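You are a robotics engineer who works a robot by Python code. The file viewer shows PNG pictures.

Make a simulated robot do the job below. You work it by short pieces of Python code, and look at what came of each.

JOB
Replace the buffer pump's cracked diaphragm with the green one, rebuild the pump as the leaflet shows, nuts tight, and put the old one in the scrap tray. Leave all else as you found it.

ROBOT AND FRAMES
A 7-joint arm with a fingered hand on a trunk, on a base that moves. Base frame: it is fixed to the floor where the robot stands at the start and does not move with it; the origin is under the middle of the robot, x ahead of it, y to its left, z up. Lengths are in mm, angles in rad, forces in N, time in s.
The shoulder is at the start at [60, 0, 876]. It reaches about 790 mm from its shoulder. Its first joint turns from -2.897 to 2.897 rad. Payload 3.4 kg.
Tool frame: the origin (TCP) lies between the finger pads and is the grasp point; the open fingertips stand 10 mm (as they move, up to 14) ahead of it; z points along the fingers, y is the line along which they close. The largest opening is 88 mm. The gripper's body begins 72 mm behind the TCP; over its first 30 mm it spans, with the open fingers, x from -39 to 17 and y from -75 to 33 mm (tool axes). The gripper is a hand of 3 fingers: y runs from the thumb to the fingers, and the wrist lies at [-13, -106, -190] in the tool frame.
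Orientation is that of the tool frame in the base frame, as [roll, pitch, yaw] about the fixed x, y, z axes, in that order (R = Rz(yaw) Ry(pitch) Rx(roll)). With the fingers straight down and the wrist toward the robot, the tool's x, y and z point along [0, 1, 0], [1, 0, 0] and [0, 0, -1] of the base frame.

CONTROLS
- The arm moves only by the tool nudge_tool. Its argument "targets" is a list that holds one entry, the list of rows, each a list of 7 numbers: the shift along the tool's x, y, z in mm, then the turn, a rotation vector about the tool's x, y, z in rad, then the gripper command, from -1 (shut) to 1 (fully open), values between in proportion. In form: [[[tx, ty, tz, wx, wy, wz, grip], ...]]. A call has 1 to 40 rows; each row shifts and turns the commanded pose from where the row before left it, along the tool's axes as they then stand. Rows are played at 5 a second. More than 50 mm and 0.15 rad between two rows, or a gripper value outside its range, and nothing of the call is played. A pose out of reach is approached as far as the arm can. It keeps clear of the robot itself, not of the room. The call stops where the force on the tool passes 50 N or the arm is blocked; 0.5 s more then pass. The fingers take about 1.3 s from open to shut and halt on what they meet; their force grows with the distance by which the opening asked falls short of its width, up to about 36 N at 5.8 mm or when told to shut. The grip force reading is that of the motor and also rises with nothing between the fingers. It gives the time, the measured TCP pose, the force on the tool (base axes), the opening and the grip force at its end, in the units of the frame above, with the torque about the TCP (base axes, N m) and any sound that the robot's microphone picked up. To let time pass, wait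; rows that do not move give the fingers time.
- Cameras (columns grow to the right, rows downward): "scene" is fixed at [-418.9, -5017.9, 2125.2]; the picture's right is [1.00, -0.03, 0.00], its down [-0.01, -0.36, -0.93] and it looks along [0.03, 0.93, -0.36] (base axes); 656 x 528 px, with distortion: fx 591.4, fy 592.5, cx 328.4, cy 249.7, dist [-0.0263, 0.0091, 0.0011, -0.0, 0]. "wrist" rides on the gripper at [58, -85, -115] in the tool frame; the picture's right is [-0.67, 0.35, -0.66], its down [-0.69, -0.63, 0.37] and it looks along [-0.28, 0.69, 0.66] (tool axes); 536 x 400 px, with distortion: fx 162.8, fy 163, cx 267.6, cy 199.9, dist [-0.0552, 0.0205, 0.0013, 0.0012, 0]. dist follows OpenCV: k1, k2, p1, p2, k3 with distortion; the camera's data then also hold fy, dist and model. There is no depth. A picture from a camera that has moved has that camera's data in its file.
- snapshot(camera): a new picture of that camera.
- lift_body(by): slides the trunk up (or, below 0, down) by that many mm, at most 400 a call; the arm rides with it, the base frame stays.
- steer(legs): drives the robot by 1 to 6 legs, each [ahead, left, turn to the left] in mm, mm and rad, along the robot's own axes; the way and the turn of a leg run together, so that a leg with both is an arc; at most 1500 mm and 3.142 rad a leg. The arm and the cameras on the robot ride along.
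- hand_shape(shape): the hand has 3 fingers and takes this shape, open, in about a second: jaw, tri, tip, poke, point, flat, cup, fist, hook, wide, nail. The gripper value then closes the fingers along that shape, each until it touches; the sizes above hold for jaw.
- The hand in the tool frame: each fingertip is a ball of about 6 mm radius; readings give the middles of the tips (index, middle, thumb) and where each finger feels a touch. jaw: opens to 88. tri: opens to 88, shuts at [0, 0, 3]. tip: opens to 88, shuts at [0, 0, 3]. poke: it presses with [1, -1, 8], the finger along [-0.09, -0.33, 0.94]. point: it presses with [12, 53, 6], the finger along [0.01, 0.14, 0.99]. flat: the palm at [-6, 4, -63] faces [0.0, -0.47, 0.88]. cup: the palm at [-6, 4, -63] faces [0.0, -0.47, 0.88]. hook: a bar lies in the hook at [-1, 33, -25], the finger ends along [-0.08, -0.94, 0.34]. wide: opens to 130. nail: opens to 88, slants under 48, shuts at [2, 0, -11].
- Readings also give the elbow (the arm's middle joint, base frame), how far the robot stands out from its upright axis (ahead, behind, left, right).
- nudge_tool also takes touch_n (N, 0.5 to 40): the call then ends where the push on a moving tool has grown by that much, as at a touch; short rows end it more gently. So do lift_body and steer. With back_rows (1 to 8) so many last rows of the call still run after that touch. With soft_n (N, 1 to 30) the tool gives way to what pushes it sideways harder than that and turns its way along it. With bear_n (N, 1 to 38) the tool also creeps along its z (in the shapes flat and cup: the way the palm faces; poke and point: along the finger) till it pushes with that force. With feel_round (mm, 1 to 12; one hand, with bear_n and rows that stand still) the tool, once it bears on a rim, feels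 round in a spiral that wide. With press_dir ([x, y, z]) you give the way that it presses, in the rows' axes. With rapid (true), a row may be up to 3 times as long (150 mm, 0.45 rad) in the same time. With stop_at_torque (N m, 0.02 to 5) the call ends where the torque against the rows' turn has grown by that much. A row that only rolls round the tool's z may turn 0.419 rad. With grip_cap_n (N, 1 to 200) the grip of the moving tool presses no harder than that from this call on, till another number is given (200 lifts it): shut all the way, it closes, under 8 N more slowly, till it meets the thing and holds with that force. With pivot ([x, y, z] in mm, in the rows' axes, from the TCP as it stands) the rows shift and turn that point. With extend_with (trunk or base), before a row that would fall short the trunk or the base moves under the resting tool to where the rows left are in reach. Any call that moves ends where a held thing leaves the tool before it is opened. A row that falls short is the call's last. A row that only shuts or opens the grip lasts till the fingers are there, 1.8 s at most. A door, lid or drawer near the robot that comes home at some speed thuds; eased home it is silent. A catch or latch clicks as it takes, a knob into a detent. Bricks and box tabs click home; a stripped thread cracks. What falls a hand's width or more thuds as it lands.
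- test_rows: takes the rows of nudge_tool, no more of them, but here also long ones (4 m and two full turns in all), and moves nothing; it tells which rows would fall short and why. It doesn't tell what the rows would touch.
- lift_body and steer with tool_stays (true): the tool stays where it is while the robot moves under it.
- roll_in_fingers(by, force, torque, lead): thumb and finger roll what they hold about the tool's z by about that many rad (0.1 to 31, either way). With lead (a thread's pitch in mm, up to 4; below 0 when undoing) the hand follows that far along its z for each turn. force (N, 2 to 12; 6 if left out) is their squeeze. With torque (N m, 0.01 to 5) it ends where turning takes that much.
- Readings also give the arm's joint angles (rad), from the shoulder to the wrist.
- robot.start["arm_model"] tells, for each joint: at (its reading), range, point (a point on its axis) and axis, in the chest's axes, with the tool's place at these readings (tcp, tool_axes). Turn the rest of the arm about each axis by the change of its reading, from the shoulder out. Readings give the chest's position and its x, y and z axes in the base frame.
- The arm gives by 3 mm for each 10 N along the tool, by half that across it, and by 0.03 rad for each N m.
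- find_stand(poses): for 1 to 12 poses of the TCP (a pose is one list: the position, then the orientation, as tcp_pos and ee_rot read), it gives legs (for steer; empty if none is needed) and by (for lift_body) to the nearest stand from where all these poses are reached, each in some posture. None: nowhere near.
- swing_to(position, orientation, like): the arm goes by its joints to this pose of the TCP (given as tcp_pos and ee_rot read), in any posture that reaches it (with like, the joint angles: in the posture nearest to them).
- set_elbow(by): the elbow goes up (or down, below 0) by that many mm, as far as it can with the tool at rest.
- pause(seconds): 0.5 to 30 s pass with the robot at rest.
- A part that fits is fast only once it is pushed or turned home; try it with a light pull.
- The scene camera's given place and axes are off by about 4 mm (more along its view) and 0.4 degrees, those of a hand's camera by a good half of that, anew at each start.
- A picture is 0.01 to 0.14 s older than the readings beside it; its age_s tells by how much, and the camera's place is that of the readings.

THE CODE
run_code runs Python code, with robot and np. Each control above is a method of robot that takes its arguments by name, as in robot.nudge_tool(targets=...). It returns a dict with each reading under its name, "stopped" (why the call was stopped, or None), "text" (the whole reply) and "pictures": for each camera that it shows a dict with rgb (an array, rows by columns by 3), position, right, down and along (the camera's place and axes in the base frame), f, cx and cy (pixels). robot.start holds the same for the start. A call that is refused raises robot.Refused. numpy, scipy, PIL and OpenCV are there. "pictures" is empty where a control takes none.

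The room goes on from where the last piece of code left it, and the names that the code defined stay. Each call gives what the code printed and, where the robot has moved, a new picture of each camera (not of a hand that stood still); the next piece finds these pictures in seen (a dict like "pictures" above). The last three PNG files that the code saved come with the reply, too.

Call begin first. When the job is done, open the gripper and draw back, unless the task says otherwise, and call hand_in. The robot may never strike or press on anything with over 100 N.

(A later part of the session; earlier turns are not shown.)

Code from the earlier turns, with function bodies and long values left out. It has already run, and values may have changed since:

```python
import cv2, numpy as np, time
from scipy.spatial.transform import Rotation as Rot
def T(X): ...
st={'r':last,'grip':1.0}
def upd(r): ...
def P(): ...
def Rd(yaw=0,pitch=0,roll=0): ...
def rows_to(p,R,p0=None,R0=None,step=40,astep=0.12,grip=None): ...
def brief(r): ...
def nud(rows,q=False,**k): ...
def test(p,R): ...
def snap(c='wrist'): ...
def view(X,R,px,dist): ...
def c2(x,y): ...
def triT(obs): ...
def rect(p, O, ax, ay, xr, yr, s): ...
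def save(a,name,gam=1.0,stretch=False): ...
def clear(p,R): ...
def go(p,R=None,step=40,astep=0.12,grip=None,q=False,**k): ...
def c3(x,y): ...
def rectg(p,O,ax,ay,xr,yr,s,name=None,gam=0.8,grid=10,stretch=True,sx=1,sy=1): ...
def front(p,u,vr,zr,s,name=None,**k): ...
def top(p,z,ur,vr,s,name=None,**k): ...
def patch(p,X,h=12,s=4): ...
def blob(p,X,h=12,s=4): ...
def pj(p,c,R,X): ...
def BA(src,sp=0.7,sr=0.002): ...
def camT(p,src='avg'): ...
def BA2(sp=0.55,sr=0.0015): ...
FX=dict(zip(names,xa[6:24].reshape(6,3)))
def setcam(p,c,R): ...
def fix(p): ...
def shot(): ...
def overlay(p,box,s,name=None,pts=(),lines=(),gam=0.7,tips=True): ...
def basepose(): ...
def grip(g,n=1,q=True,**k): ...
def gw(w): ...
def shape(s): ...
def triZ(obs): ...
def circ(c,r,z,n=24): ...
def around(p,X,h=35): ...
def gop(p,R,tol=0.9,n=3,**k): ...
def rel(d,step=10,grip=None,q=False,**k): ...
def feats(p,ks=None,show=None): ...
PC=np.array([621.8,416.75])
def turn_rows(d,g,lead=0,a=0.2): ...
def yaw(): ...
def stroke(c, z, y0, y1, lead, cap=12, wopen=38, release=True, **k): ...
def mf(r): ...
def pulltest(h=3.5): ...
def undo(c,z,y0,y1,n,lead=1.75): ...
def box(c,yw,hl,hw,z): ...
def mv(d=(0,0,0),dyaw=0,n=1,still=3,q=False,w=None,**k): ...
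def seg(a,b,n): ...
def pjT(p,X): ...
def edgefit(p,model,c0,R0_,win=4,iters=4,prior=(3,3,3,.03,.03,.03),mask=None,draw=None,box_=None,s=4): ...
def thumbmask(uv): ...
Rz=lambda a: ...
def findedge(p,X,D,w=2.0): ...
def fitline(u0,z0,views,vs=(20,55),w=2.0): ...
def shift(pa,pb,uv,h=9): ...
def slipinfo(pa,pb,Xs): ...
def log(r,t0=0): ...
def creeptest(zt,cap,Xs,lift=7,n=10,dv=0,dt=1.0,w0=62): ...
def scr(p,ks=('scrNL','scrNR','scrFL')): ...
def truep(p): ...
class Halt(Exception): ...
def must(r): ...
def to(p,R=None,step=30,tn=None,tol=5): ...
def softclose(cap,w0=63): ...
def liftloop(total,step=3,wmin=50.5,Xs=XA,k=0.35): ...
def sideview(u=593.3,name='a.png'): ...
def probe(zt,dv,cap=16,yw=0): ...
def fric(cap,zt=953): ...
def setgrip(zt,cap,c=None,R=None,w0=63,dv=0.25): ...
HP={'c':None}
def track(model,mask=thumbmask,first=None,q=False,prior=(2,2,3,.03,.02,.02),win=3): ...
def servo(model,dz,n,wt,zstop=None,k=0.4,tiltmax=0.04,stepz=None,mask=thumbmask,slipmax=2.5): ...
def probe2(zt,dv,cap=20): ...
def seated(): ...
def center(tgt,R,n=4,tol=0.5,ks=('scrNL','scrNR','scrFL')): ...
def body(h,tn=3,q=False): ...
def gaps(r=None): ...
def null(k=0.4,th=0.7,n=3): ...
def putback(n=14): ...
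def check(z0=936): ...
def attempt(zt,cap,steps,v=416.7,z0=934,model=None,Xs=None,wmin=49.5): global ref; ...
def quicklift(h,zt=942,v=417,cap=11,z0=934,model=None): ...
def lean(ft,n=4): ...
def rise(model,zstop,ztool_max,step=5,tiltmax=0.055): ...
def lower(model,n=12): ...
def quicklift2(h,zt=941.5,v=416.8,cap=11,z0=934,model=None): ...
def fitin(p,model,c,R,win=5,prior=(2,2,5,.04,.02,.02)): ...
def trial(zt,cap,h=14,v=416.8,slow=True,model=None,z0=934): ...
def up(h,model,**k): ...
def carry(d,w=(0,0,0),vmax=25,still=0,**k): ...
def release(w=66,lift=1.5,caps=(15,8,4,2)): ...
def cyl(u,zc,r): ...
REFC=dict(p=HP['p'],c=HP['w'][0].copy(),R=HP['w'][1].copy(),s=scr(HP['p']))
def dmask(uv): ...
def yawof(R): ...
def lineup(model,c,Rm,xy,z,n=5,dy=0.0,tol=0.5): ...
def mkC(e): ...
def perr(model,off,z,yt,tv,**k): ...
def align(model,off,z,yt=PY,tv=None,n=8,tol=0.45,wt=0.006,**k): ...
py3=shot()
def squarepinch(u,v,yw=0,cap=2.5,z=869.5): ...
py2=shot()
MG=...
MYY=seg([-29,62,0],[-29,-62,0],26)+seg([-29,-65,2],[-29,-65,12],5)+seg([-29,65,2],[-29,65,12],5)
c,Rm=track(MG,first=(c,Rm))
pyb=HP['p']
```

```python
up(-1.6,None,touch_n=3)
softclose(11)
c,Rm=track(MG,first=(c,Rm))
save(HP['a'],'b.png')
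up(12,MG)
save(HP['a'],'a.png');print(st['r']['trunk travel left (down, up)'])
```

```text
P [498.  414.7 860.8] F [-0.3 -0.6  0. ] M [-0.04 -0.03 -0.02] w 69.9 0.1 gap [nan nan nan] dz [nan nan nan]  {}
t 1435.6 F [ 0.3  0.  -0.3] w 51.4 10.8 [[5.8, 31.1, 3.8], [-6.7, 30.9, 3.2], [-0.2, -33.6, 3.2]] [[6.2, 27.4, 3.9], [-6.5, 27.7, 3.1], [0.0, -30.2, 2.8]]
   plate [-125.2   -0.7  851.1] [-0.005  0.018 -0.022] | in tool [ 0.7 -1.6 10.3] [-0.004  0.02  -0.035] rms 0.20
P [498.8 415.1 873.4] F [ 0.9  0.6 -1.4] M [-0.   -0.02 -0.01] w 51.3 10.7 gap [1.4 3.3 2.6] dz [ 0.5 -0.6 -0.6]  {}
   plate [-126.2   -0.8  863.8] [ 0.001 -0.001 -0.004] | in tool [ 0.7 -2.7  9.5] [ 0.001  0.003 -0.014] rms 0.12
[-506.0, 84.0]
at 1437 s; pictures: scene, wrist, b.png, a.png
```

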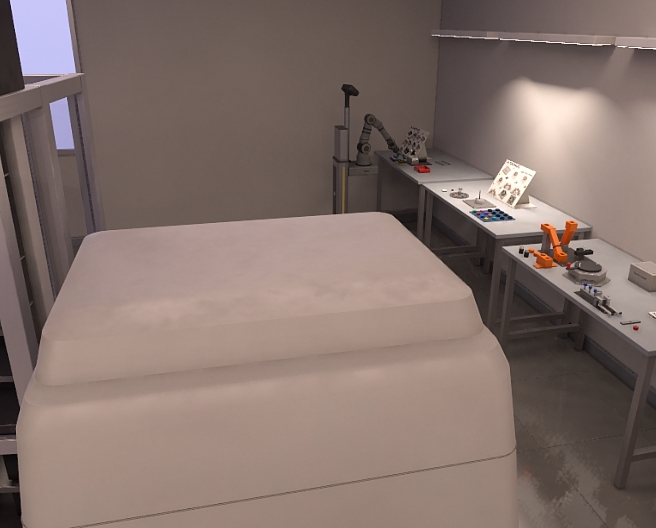

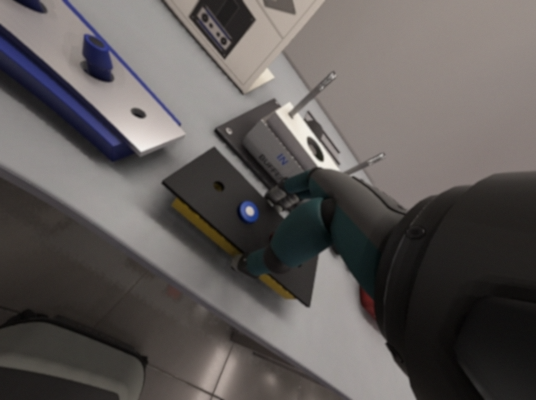

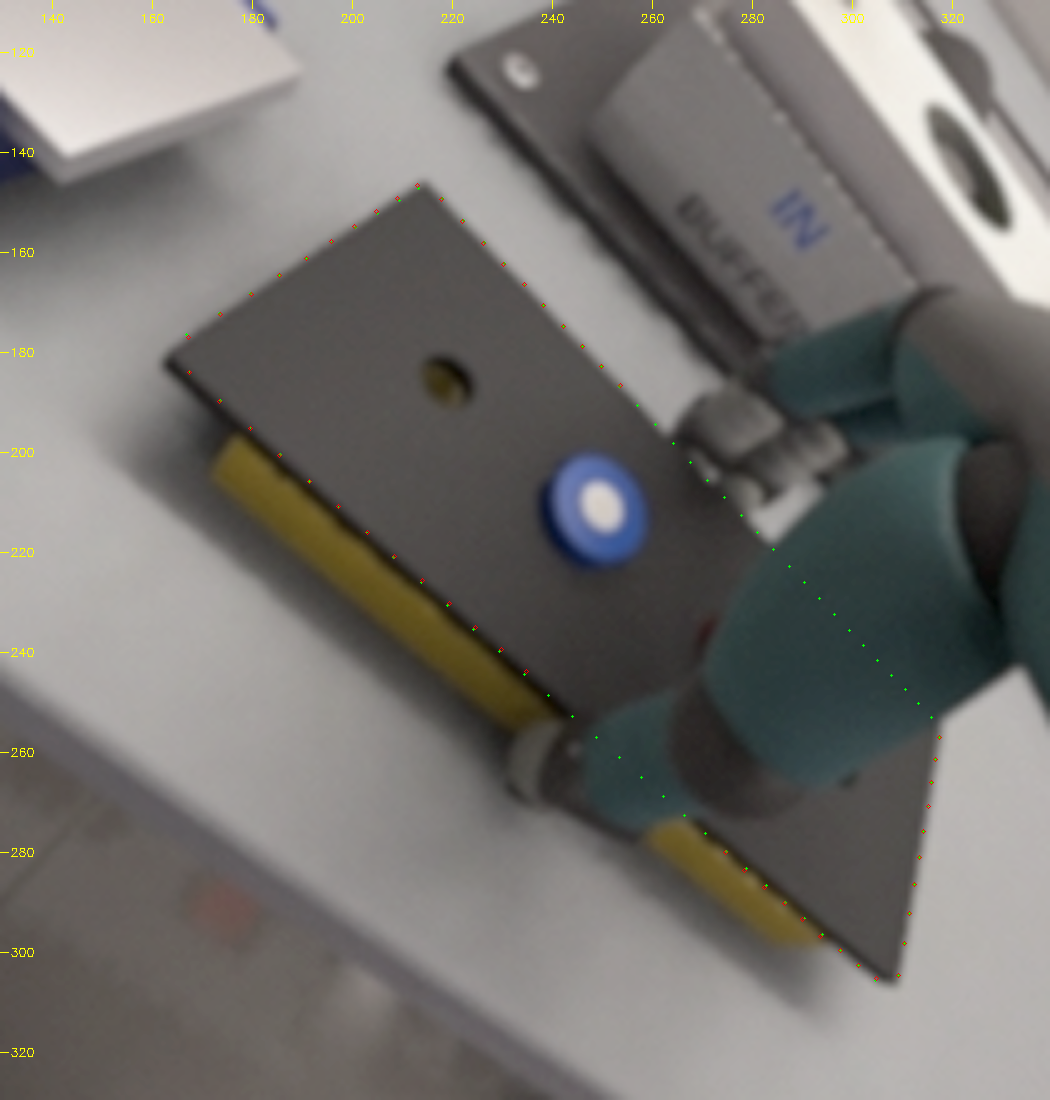

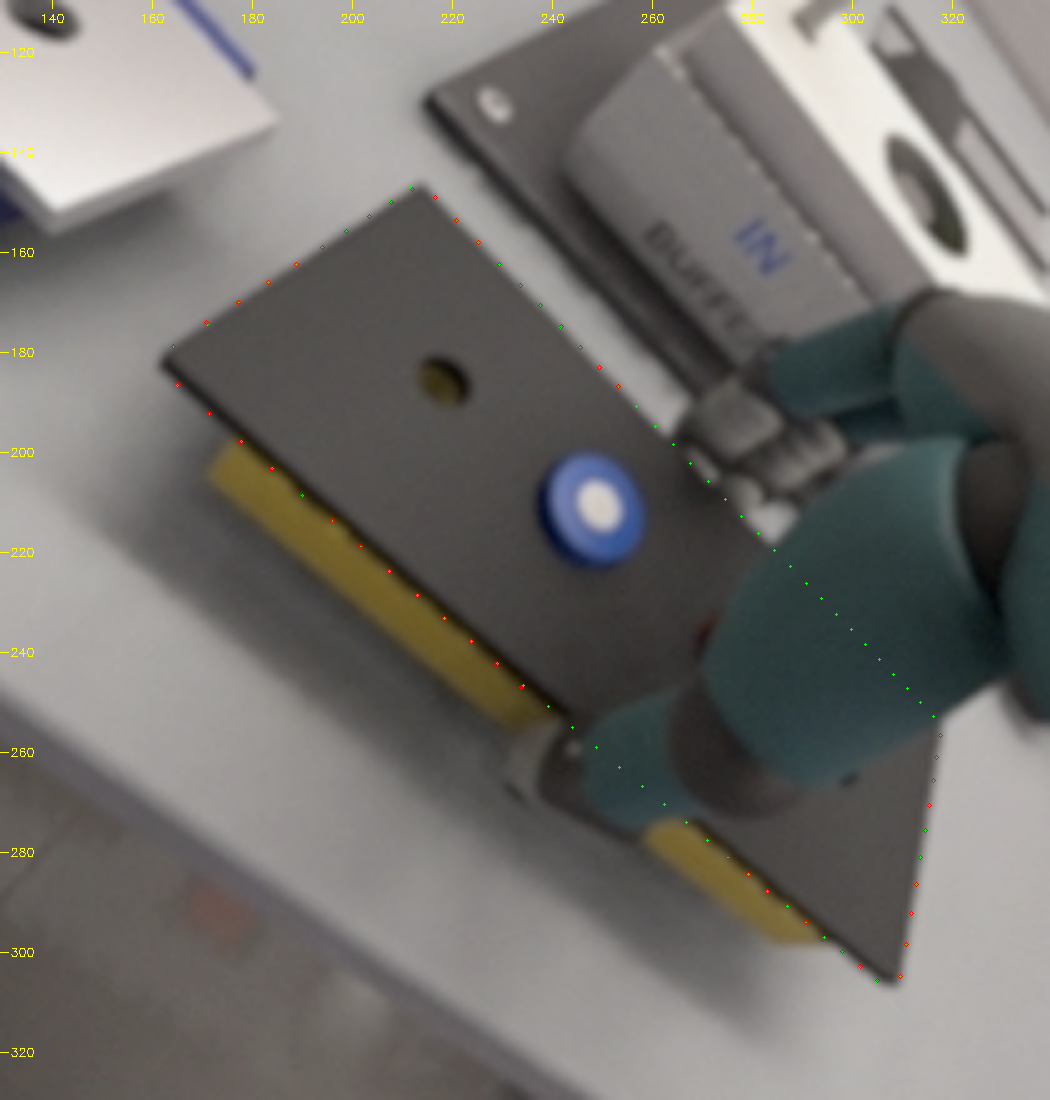

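```python
def yrel(p,c,Rm,draw=False):
    c2,R2,rms,a=edgefit(p,MYY,c,Rm,win=3,iters=6,prior=(3,3,0.01,1e-4,1e-4,.05),mask=thumbmask,draw=draw,s=5)
    print('yellow rel. gasket',(Rm.T@(c2-c)).round(2),'yaw %.3f'%(yawof(R2)-yawof(Rm)),'rms %.2f'%rms);return c2,R2,a
cb,Rb,_,_=edgefit(pyb,MG,[498,415.3,851.4],Rz(0.01),win=3,iters=6,prior=(2,2,3,.03,.02,.02),mask=thumbmask)
yrel(pyb,cb,Rb)
yrel(HP['p'],*HP['w'])
up(70,MG)
c2,R2,a=yrel(HP['p'],*HP['w'],draw=True)
save(a,'a.png')
```

```text
yellow rel. gasket [ 0.7   1.77 -0.02] yaw -0.003 rms 0.16
yellow rel. gasket [ 0.51  1.59 -0.  ] yaw 0.001 rms 0.11
P [499.1 414.8 940.4] F [ 0.4  0.  -1. ] M [0.04 0.   0.04] w 51.5 10.7 gap [0.9 4.4 3.9] dz [-0.3  0.1  0. ]  {}
   plate [-125.2   -1.9  931.8] [-0.001 -0.005  0.005] | in tool [ 0.4 -2.6  9.3] [-0.002 -0.005 -0.006] rms 0.10
yellow rel. gasket [ 0.89  1.34 -0.  ] yaw -0.002 rms 0.09
at 1438 s; pictures: scene, wrist, a.png
```

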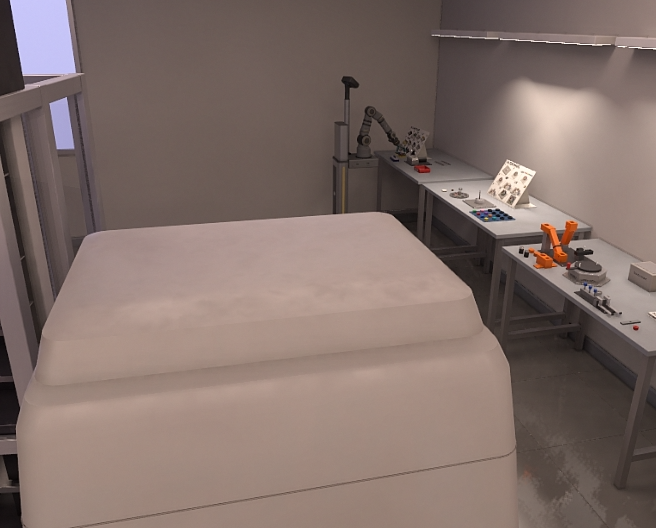

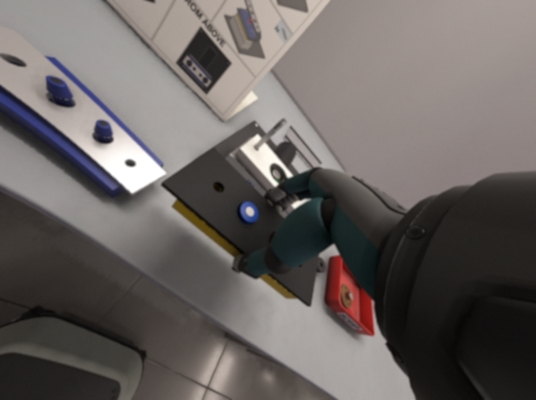

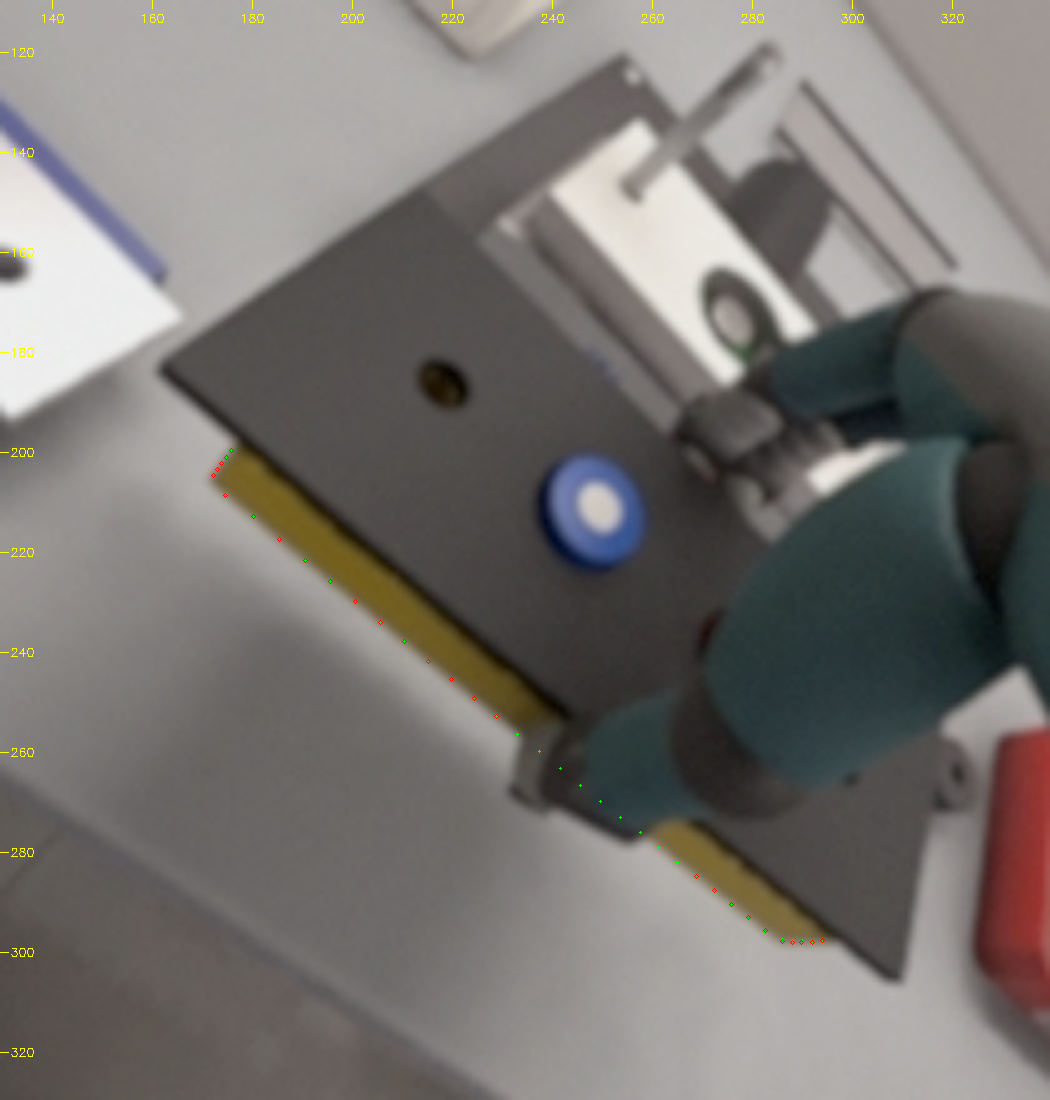

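```python
must(carry([0,0,62],vmax=20))
c,Rm=track(MG);yrel(HP['p'],c,Rm)
must(carry([623.5-P()[0],416.3-P()[1],0],w=[0,0,-0.008],vmax=22))
c,Rm=track(MG);c2,R2,a=yrel(HP['p'],c,Rm,draw=True);print(scr(HP['p']))
save(HP['a'],'a.png')
```

```text
P [ 498.1  413.7 1004.7] yaw 0.009 F [ 0.5  0.5 -3. ] w 51.5  {}
   plate [-125.9   -2.8  995. ] [-0.006  0.001  0.003] | in tool [ 0.2 -2.7  9.6] [-0.006  0.    -0.007] rms 0.14
yellow rel. gasket [1.06 1.35 0.01] yaw 0.001 rms 0.10
P [ 626.3  417.8 1007. ] yaw 0.002 F [ 0.9  0.6 -2.8] w 51.7  {}
   plate [  0.6   1.6 996.9] [-0.012  0.011 -0.014] | in tool [ 0.6 -2.8  9.6] [-0.012  0.004 -0.016] rms 0.15
yellow rel. gasket [0.93 1.41 0.03] yaw -0.001 rms 0.20
[0.021 0.185]
at 1442 s; pictures: scene, wrist, a.png
```

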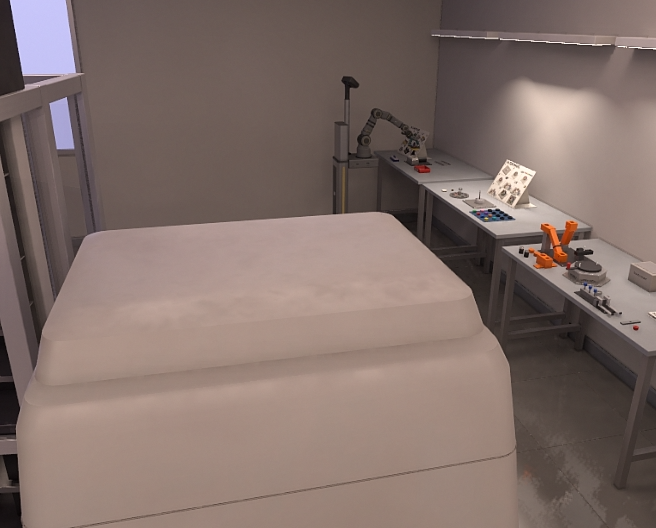

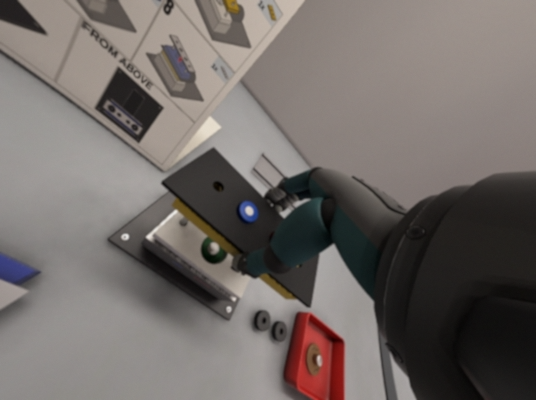

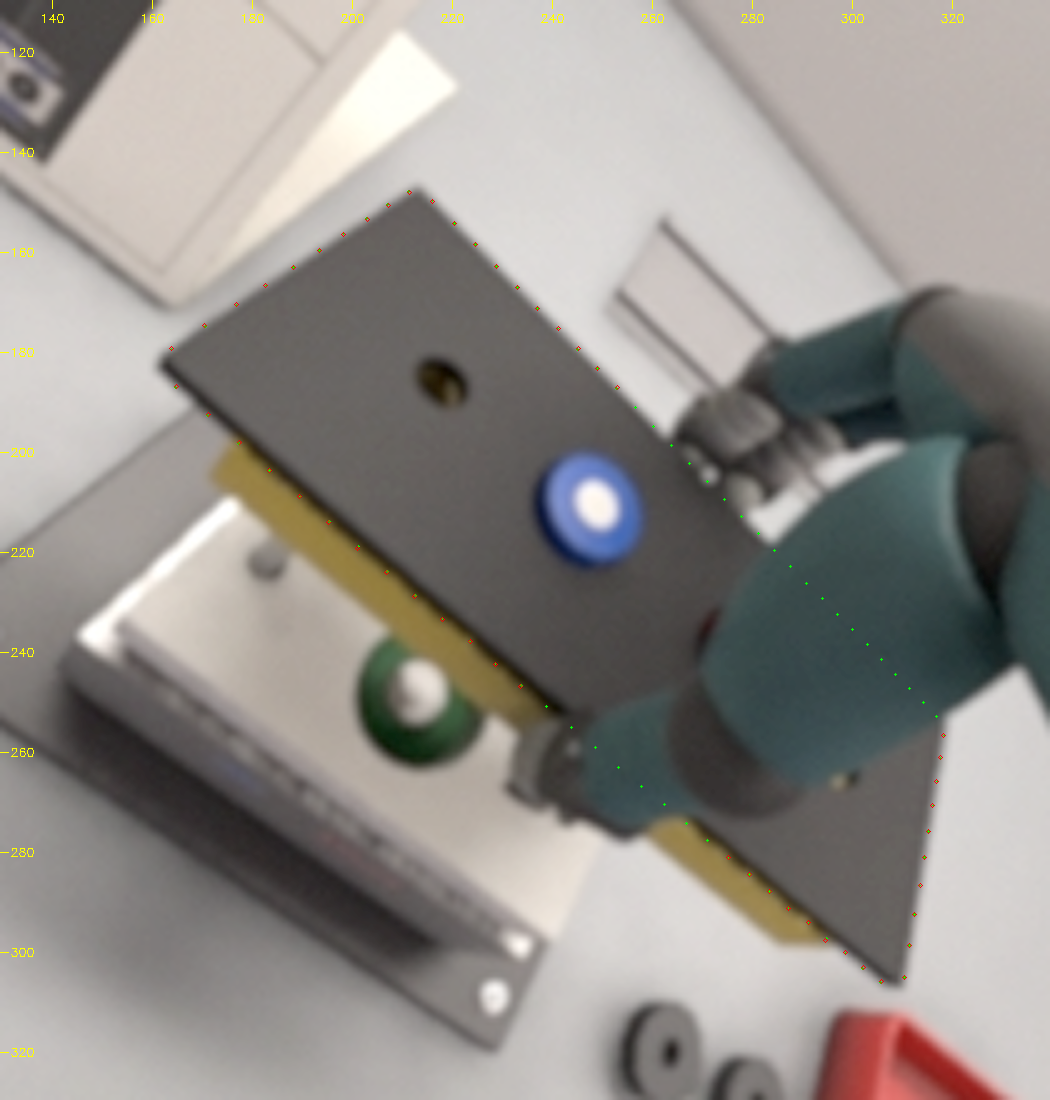

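```python
for p_ in (HP['p'],REFC['p']):
    f=feats(p_,('scrNL','scrNR','scrFL'));print({k:(f[k]-FX[k]).round(2) for k in f})
def perr(model,off,z,yt,tv,ks=('scrNL','scrNR'),**k):
    c,Rm=track(model,q=True,**k);s=scr(HP['p'],ks)
    e=np.r_[PC+s+off-c[:2],z-c[2]];rv=Rot.from_matrix(Rm).as_rotvec()
    w=np.array([-rv[0],0 if tv is None else tv-rv[1],yt-yawof(Rm)])
    return c,e,w
```

```text
{'scrNL': array([0.22, 0.85, 0.  ]), 'scrNR': array([-0.18, -0.48,  0.  ])}
{'scrNL': array([-0.16,  0.5 ,  0.  ]), 'scrNR': array([-0.19, -0.16,  0.  ]), 'scrFL': array([-0.43,  0.62,  0.  ])}
at 1442 s; pictures: none, as the robot has not moved
```

```python
ok=align(MG,(-1.1,0.1),983.0)
print(ok)
if ok:
    up(-11,MG,touch_n=2.0);yrel(HP['p'],*HP['w'])
save(HP['a'],'a.png')
```

```text
err [ -1.7   -1.35 -13.9 ] [0.013 0.    0.007] in tool [ 0.6 -2.8  9.6]
  err [-1.7  -0.02 -3.65] [ 0.007  0.    -0.011] in tool [ 0.  -2.8  9.5]
  err [ 0.84 -0.08  1.6 ] [ 0.001  0.    -0.007] in tool [ 0.1 -2.8  9.6]
  err [ 0.31 -0.26  0.95] [-0.007  0.     0.012] in tool [ 0.4 -2.8  9.6]
  err [ 0.37 -1.3   0.65] [-0.021  0.     0.018] in tool [ 0.9 -2.8  9.5]
  err [0.41 0.99 0.11] [-0.002  0.    -0.007] in tool [ 0.3 -2.8  9.4]
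  err [-0.28  0.36  0.3 ] [-0.     0.    -0.008] in tool [ 0.3 -2.8  9.4]
  err [-0.01  0.03 -0.05] [-0.     0.    -0.002] in tool [ 0.3 -2.8  9.4]
True
P [622.5 414.9 982.1] F [ 0.  -0.7 -0.9] M [-0.02 -0.05  0.02] w 51.3 11.4 gap [2.1 2.  2.9] dz [0.3 0.1 0.1]  {}
   plate [ -1.9  -1.4 972.2] [ 0.001 -0.    -0.002] | in tool [ 0.2 -2.7  9.4] [ 0.007 -0.004 -0.006] rms 0.13
yellow rel. gasket [ 0.82  1.5  -0.  ] yaw -0.002 rms 0.22
at 1449 s; pictures: scene, wrist, a.png
```

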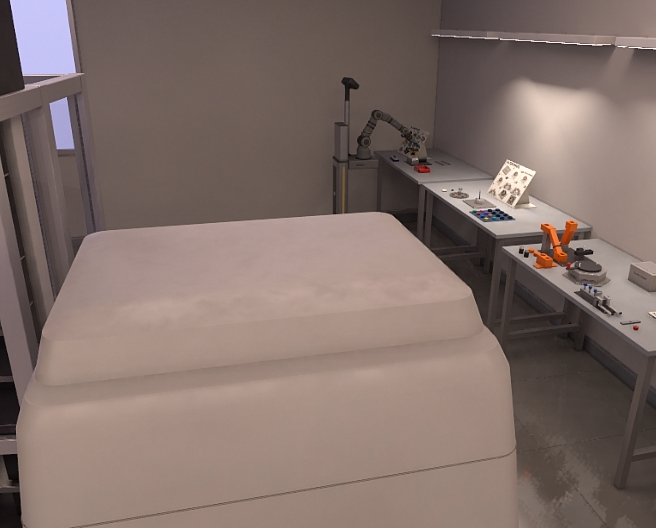

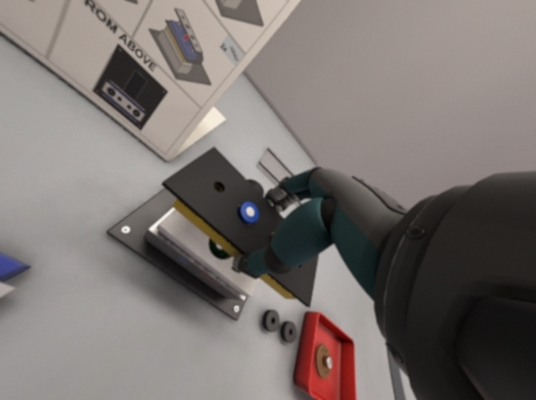

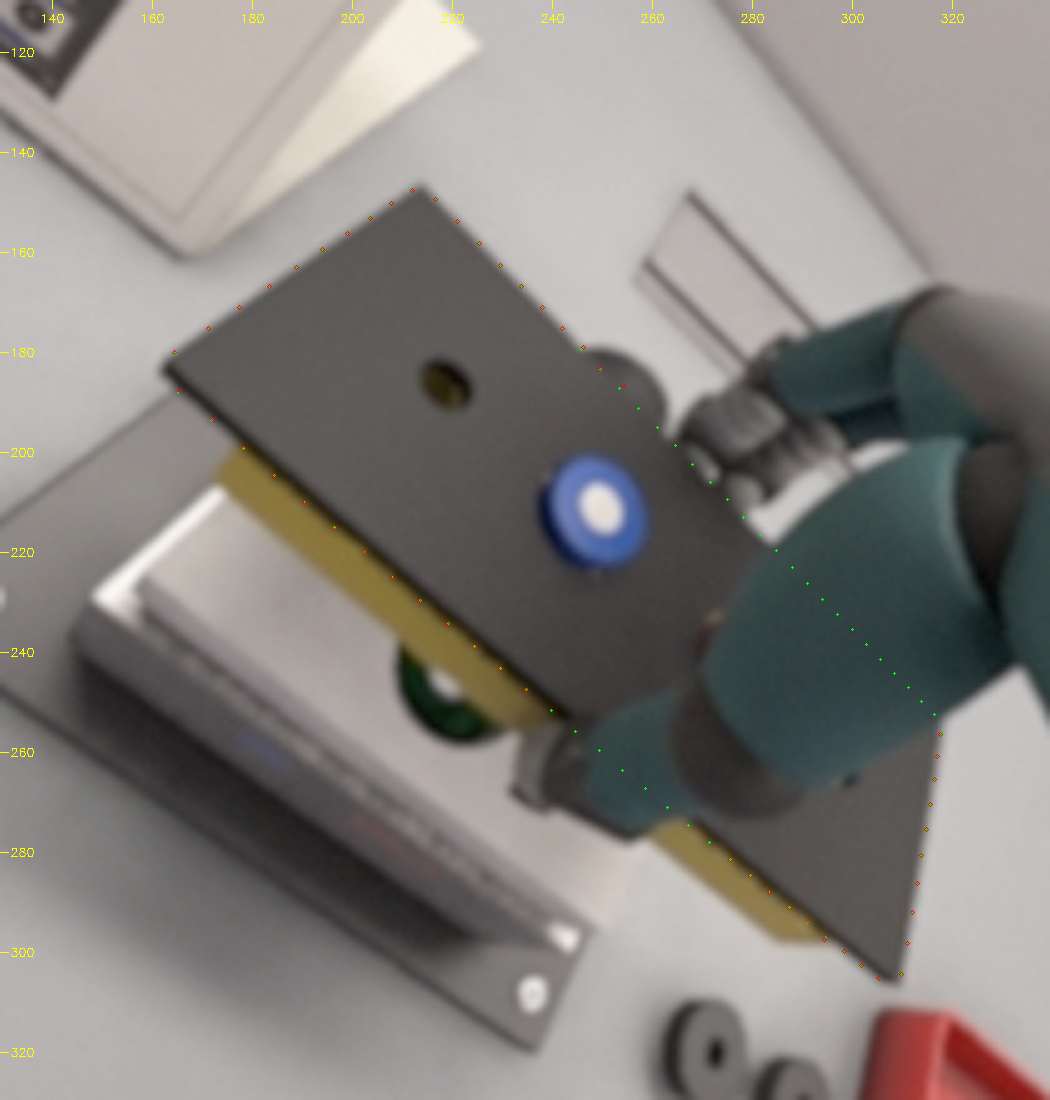

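```python
print(scr(HP['p'],('scrNL','scrNR')))
up(-15,MG,touch_n=2.5);yrel(HP['p'],*HP['w'])
save(HP['a'],'a.png')
```

```text
[-0.408 -0.628]
P [623.6 415.6 965.7] F [-0.3 -0.6 -1. ] M [-0.01  0.01  0.01] w 51.3 10.9 gap [2.3 3.2 3.3] dz [0.  0.7 0.4]  {}
   plate [ -2.   -1.1 959.8] [ 0.058 -0.021  0.022] | in tool [-0.1 -3.9  5.8] [ 0.064 -0.025  0.019] rms 0.19
yellow rel. gasket [ 0.75  2.41 -0.16] yaw -0.004 rms 0.16
at 1451 s; pictures: scene, wrist, a.png
```

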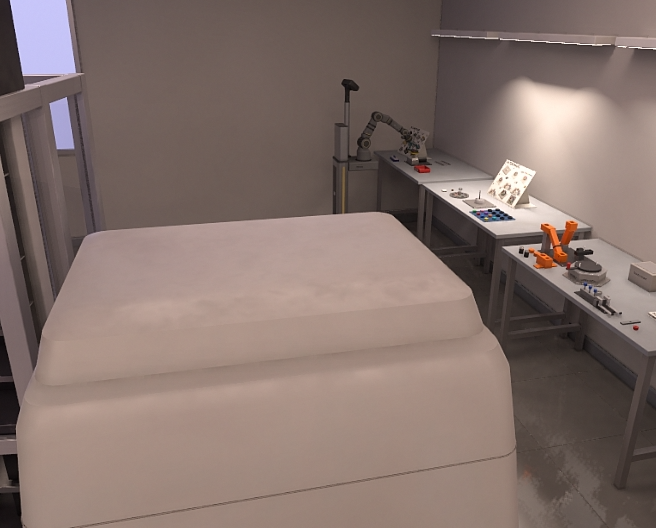

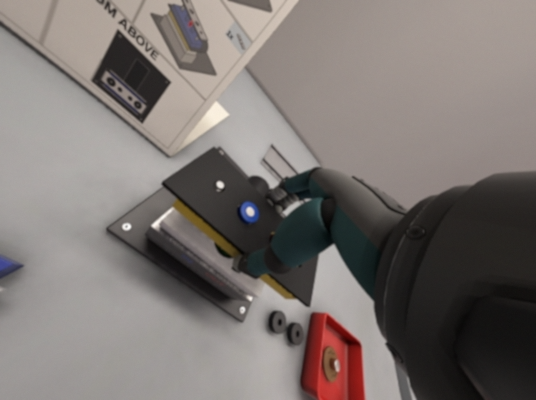

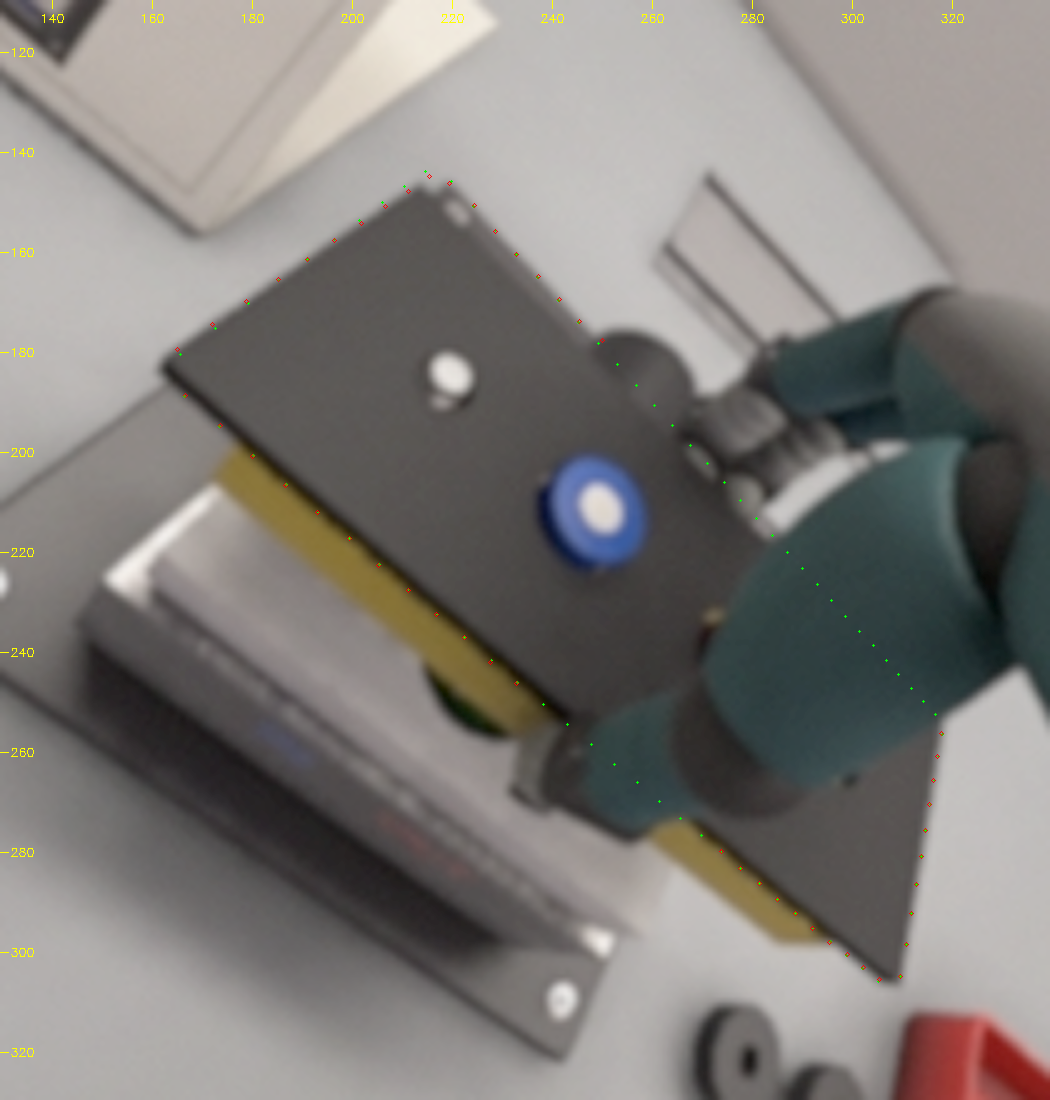

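```python
up(-32,None)
up(-12,None,touch_n=3)
r=upd(robot.pause(seconds=0.5));print(mf(r),P())
p=shot();save(overlay(p,(130,110,340,330),5,tips=False),'a.png')
```

```text
P [623.3 415.8 933.9] F [ 0.8 -0.1 -1.7] M [-0.02  0.    0.01] w 50.0 11.0 gap [3.2 2.8 1.1] dz [0.1 0.9 0. ]  {}
STOP P [624.2 414.8 928.2] F [ 1.  -0.3 -1.1] M [ 0.03 -0.02  0.03] w 49.4 11.0 gap [2.6 1.9 1. ] dz [ 0.1  0.5 -1. ] the force on the tool changed by as much as was asked; the commanded pose is now the measured one {}
[ 1.349  0.622 -0.78 ] [624.181 414.796 928.3  ]
at 1454 s; pictures: scene, wrist, a.png
```

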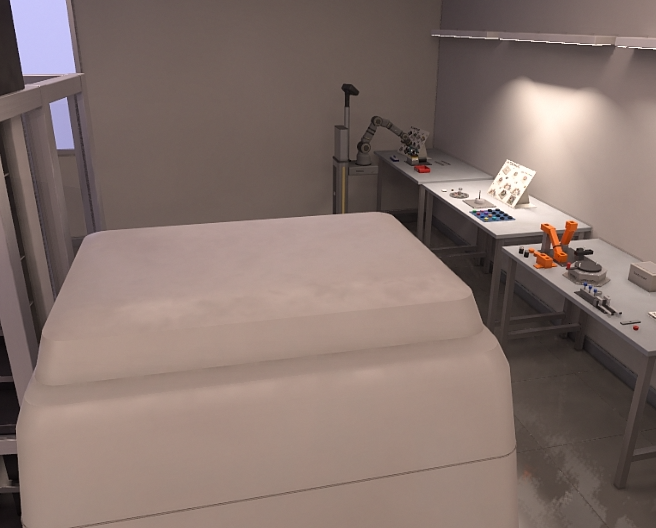

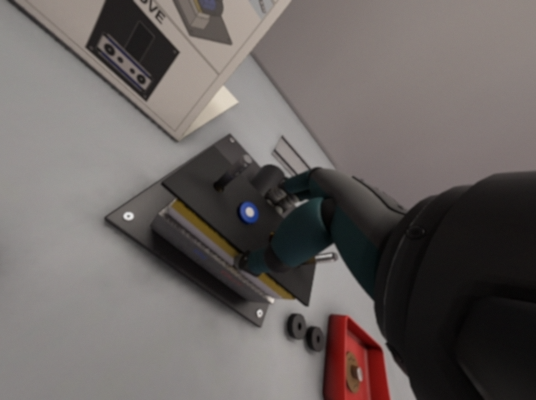

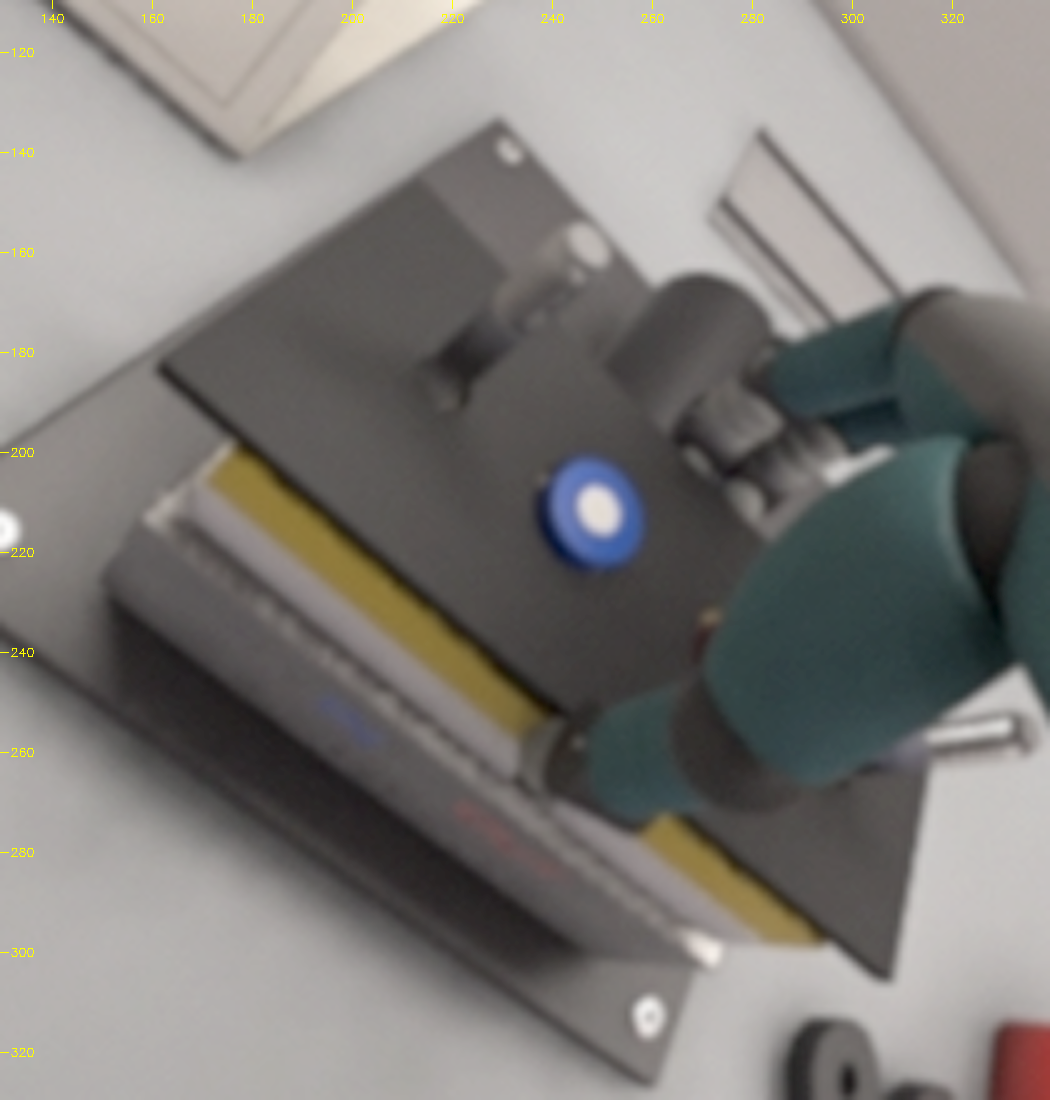

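```python
up(-1.2,None)
release(w=68,lift=1,caps=(6,3))
up(78,None)
to([640,390,1010],Rd(-0.3))
pv1=shot();top(pv1,940,(575,670),(325,510),5.5,'a.png',grid=5);print(scr(pv1),T(pv1['position']))
to([560,400,1000],Rd(-0.3));to([530,385,975],Rd(-0.3,0.3)); to([524,385,946],Rd(-0.3,0.45),tol=12); ps3=shot()
front(ps3,592.8,(325,510),(880,990),5.5,'b.png',grid=5)
front(ps3,621.8,(325,510),(900,990),5.5,'c.png',grid=5)
to([530,385,975],Rd(-0.3,0.3));to([530,420,1000],Rd(0))
```

```text
P [624.2 414.9 928.2] F [ 1.  -0.6  0.4] M [-0.03  0.02 -0.03] w 49.4 11.1 gap [3.1 2.  0.5] dz [ 0.1  0.1 -0.7]  {}
47.3 [ 0.7 -1.4  1. ]
open 70.1 [-0.1  0.1  0.1] [624.  414.4 928.1] {}
P [ 623.1  415.2 1004.3] F [-1.   0.1  0.2] M [ 0.    0.01 -0.03] w 70.2 0.1 gap [nan nan nan] dz [nan nan nan]  {}
at [ 642.5  391.5 1010.7] yaw -0.300 w 70.2 0.1 F [0.1 0.5 0.1]
[-0.422  0.337] [ 576.784  469.527 1126.59 ]
at [ 558.9  397.4 1001.4] yaw -0.298 w 70.2 0.2 F [ 0.2  0.3 -0.5]
at [528.8 386.7 976.8] yaw -0.295 w 70.2 0.0 F [ 0.4 -0.4  0.1]
at [524.5 385.1 943. ] yaw -0.303 w 70.2 0.1 F [ 0.8  0.4 -0.1]
at [530.1 385.7 976.8] yaw -0.295 w 70.2 0.1 F [ 0.4 -0.8  0.2]
at [529.2 418.3 997.6] yaw -0.003 w 70.2 0.1 F [0.3 0.3 0. ]
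at 1467 s; pictures: scene, wrist, a.png, b.png, c.png
```

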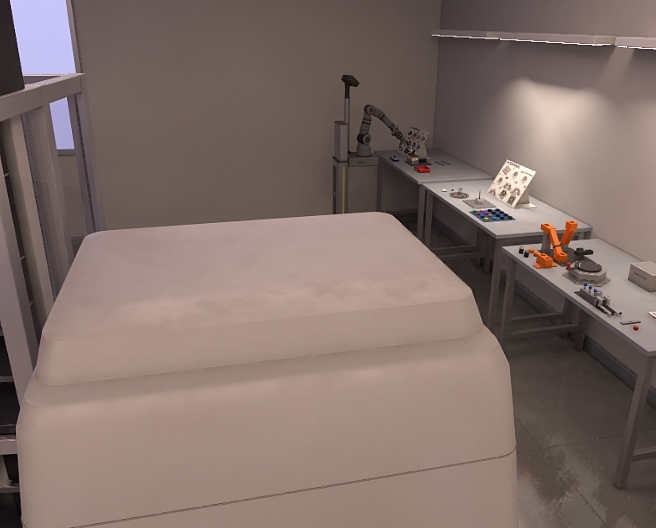

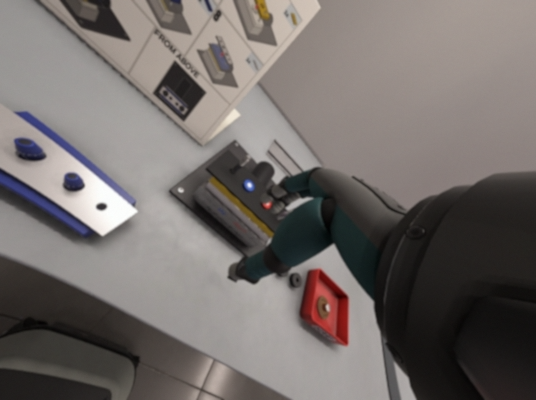

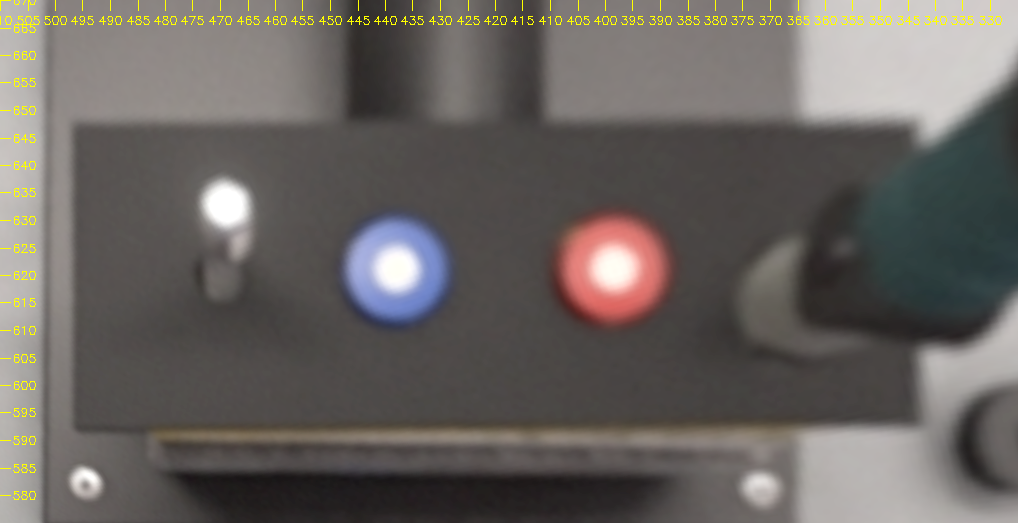

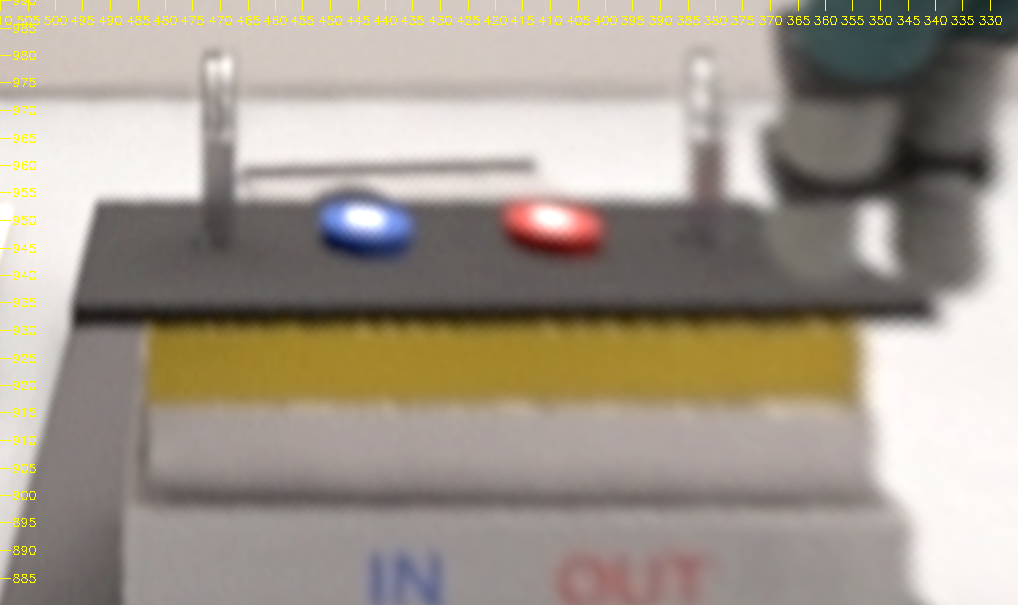

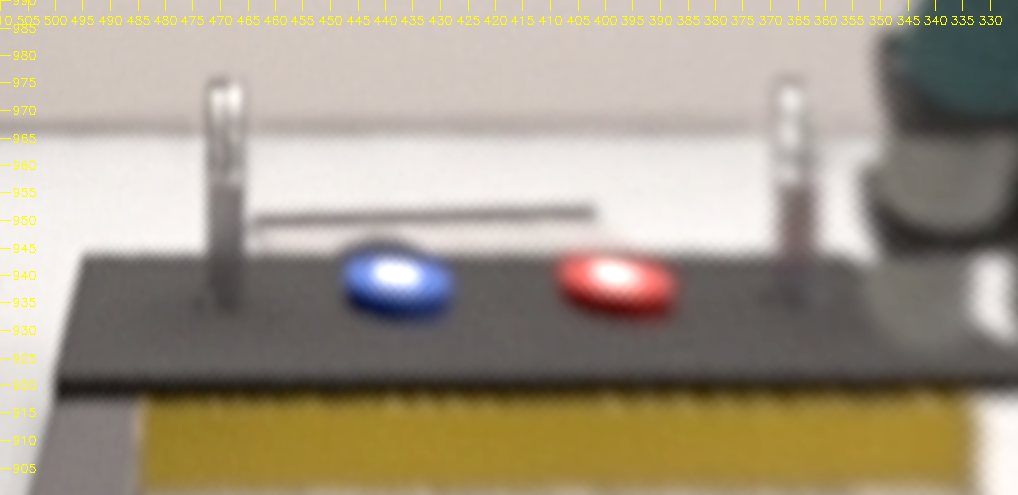

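```python
print(st['r']['trunk travel left (down, up)'])
to([580,560,1040],Rd(0.0,0.2))
to([640,590,1040],Rd(0.15,0.5))
pl=shot()
a=cv2.resize(pl['rgb'],None,fx=2,fy=2,interpolation=cv2.INTER_CUBIC);save(a,'a.png')
```

```text
[-589.0, 1.0]
at [ 582.6  558.8 1040.1] yaw -0.007 w 70.2 0.0 F [-0.6  0.7  0.1]
at [ 637.9  590.9 1038.8] yaw 0.153 w 70.2 0.1 F [ 0.3 -1.   0.1]
at 1470 s; pictures: scene, wrist, a.png
```

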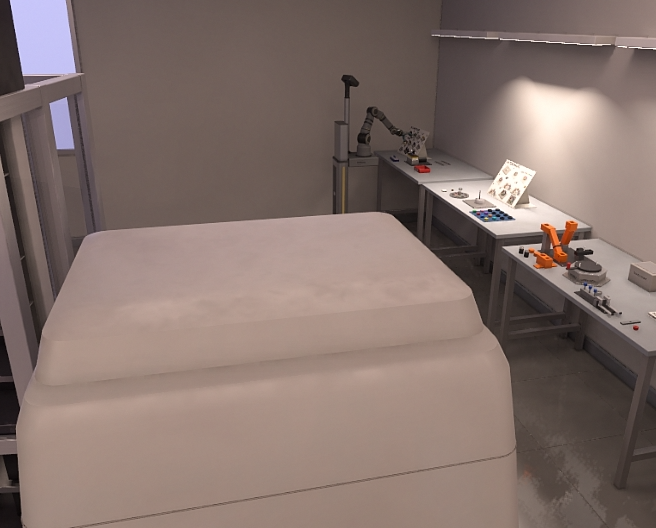

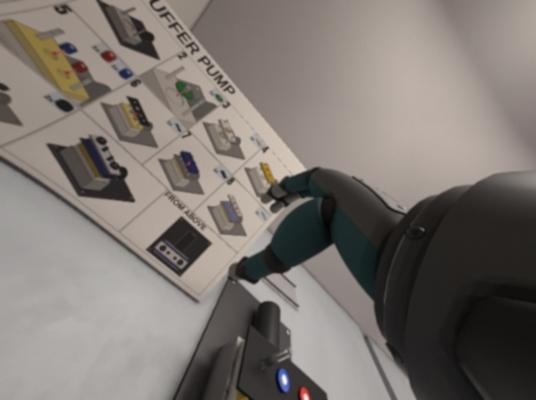

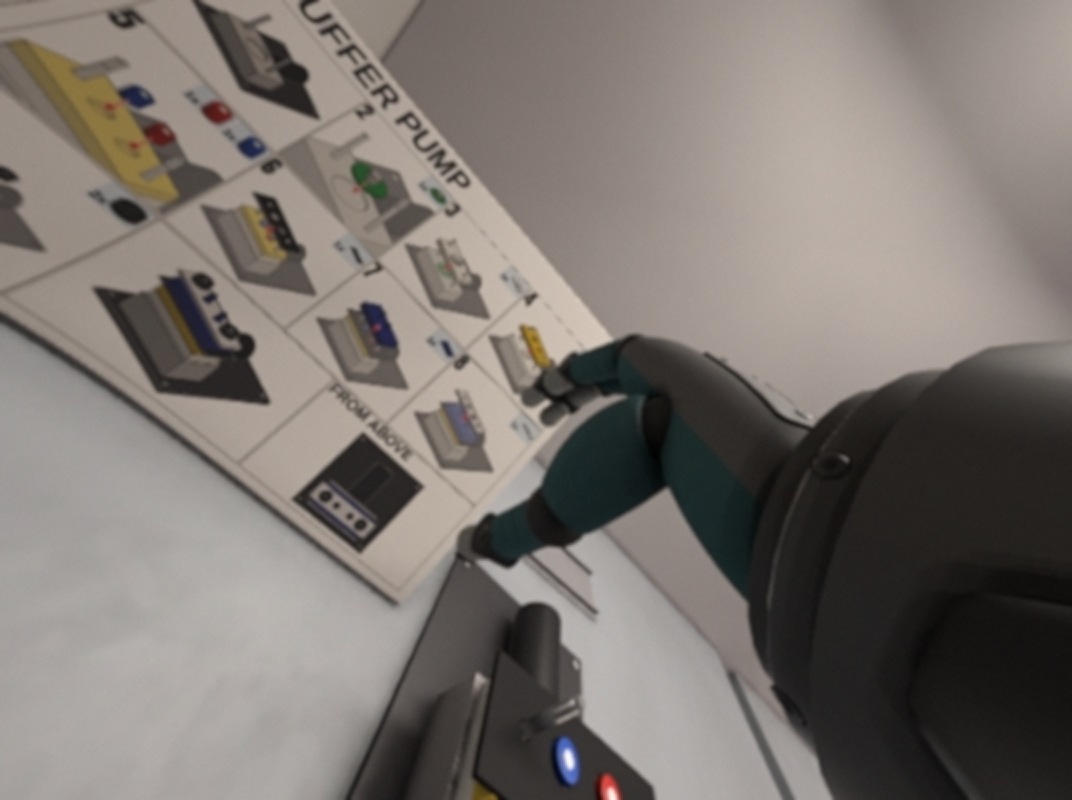

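```python
to([580,580,1030],Rd(0.0,0.2))
to([560,560,980],Rd(-0.1))
ph1=shot();top(ph1,876,(460,550),(505,690),5.5,'a.png',grid=5);print(T(ph1['position']))
top(ph1,870,(460,550),(505,690),5.5,'b.png',grid=5)
to([575,520,980],Rd(0.2))
ph2=shot();top(ph2,876,(460,550),(505,690),5.5,'c.png',grid=5);print(T(ph2['position']))
```

```text
at [ 579.8  581.9 1032.4] yaw 0.003 w 70.2 0.0 F [-0.6 -0.2  0.1]
at [559.4 558.1 978.7] yaw -0.100 w 70.2 0.0 F [ 0.3 -1.   0.4]
[ 481.172  622.575 1094.769]
at [575.5 519.9 980.1] yaw 0.195 w 70.2 0.1 F [0.4 0.1 0.4]
[ 482.111  559.298 1096.758]
at 1475 s; pictures: scene, wrist, a.png, b.png, c.png
```

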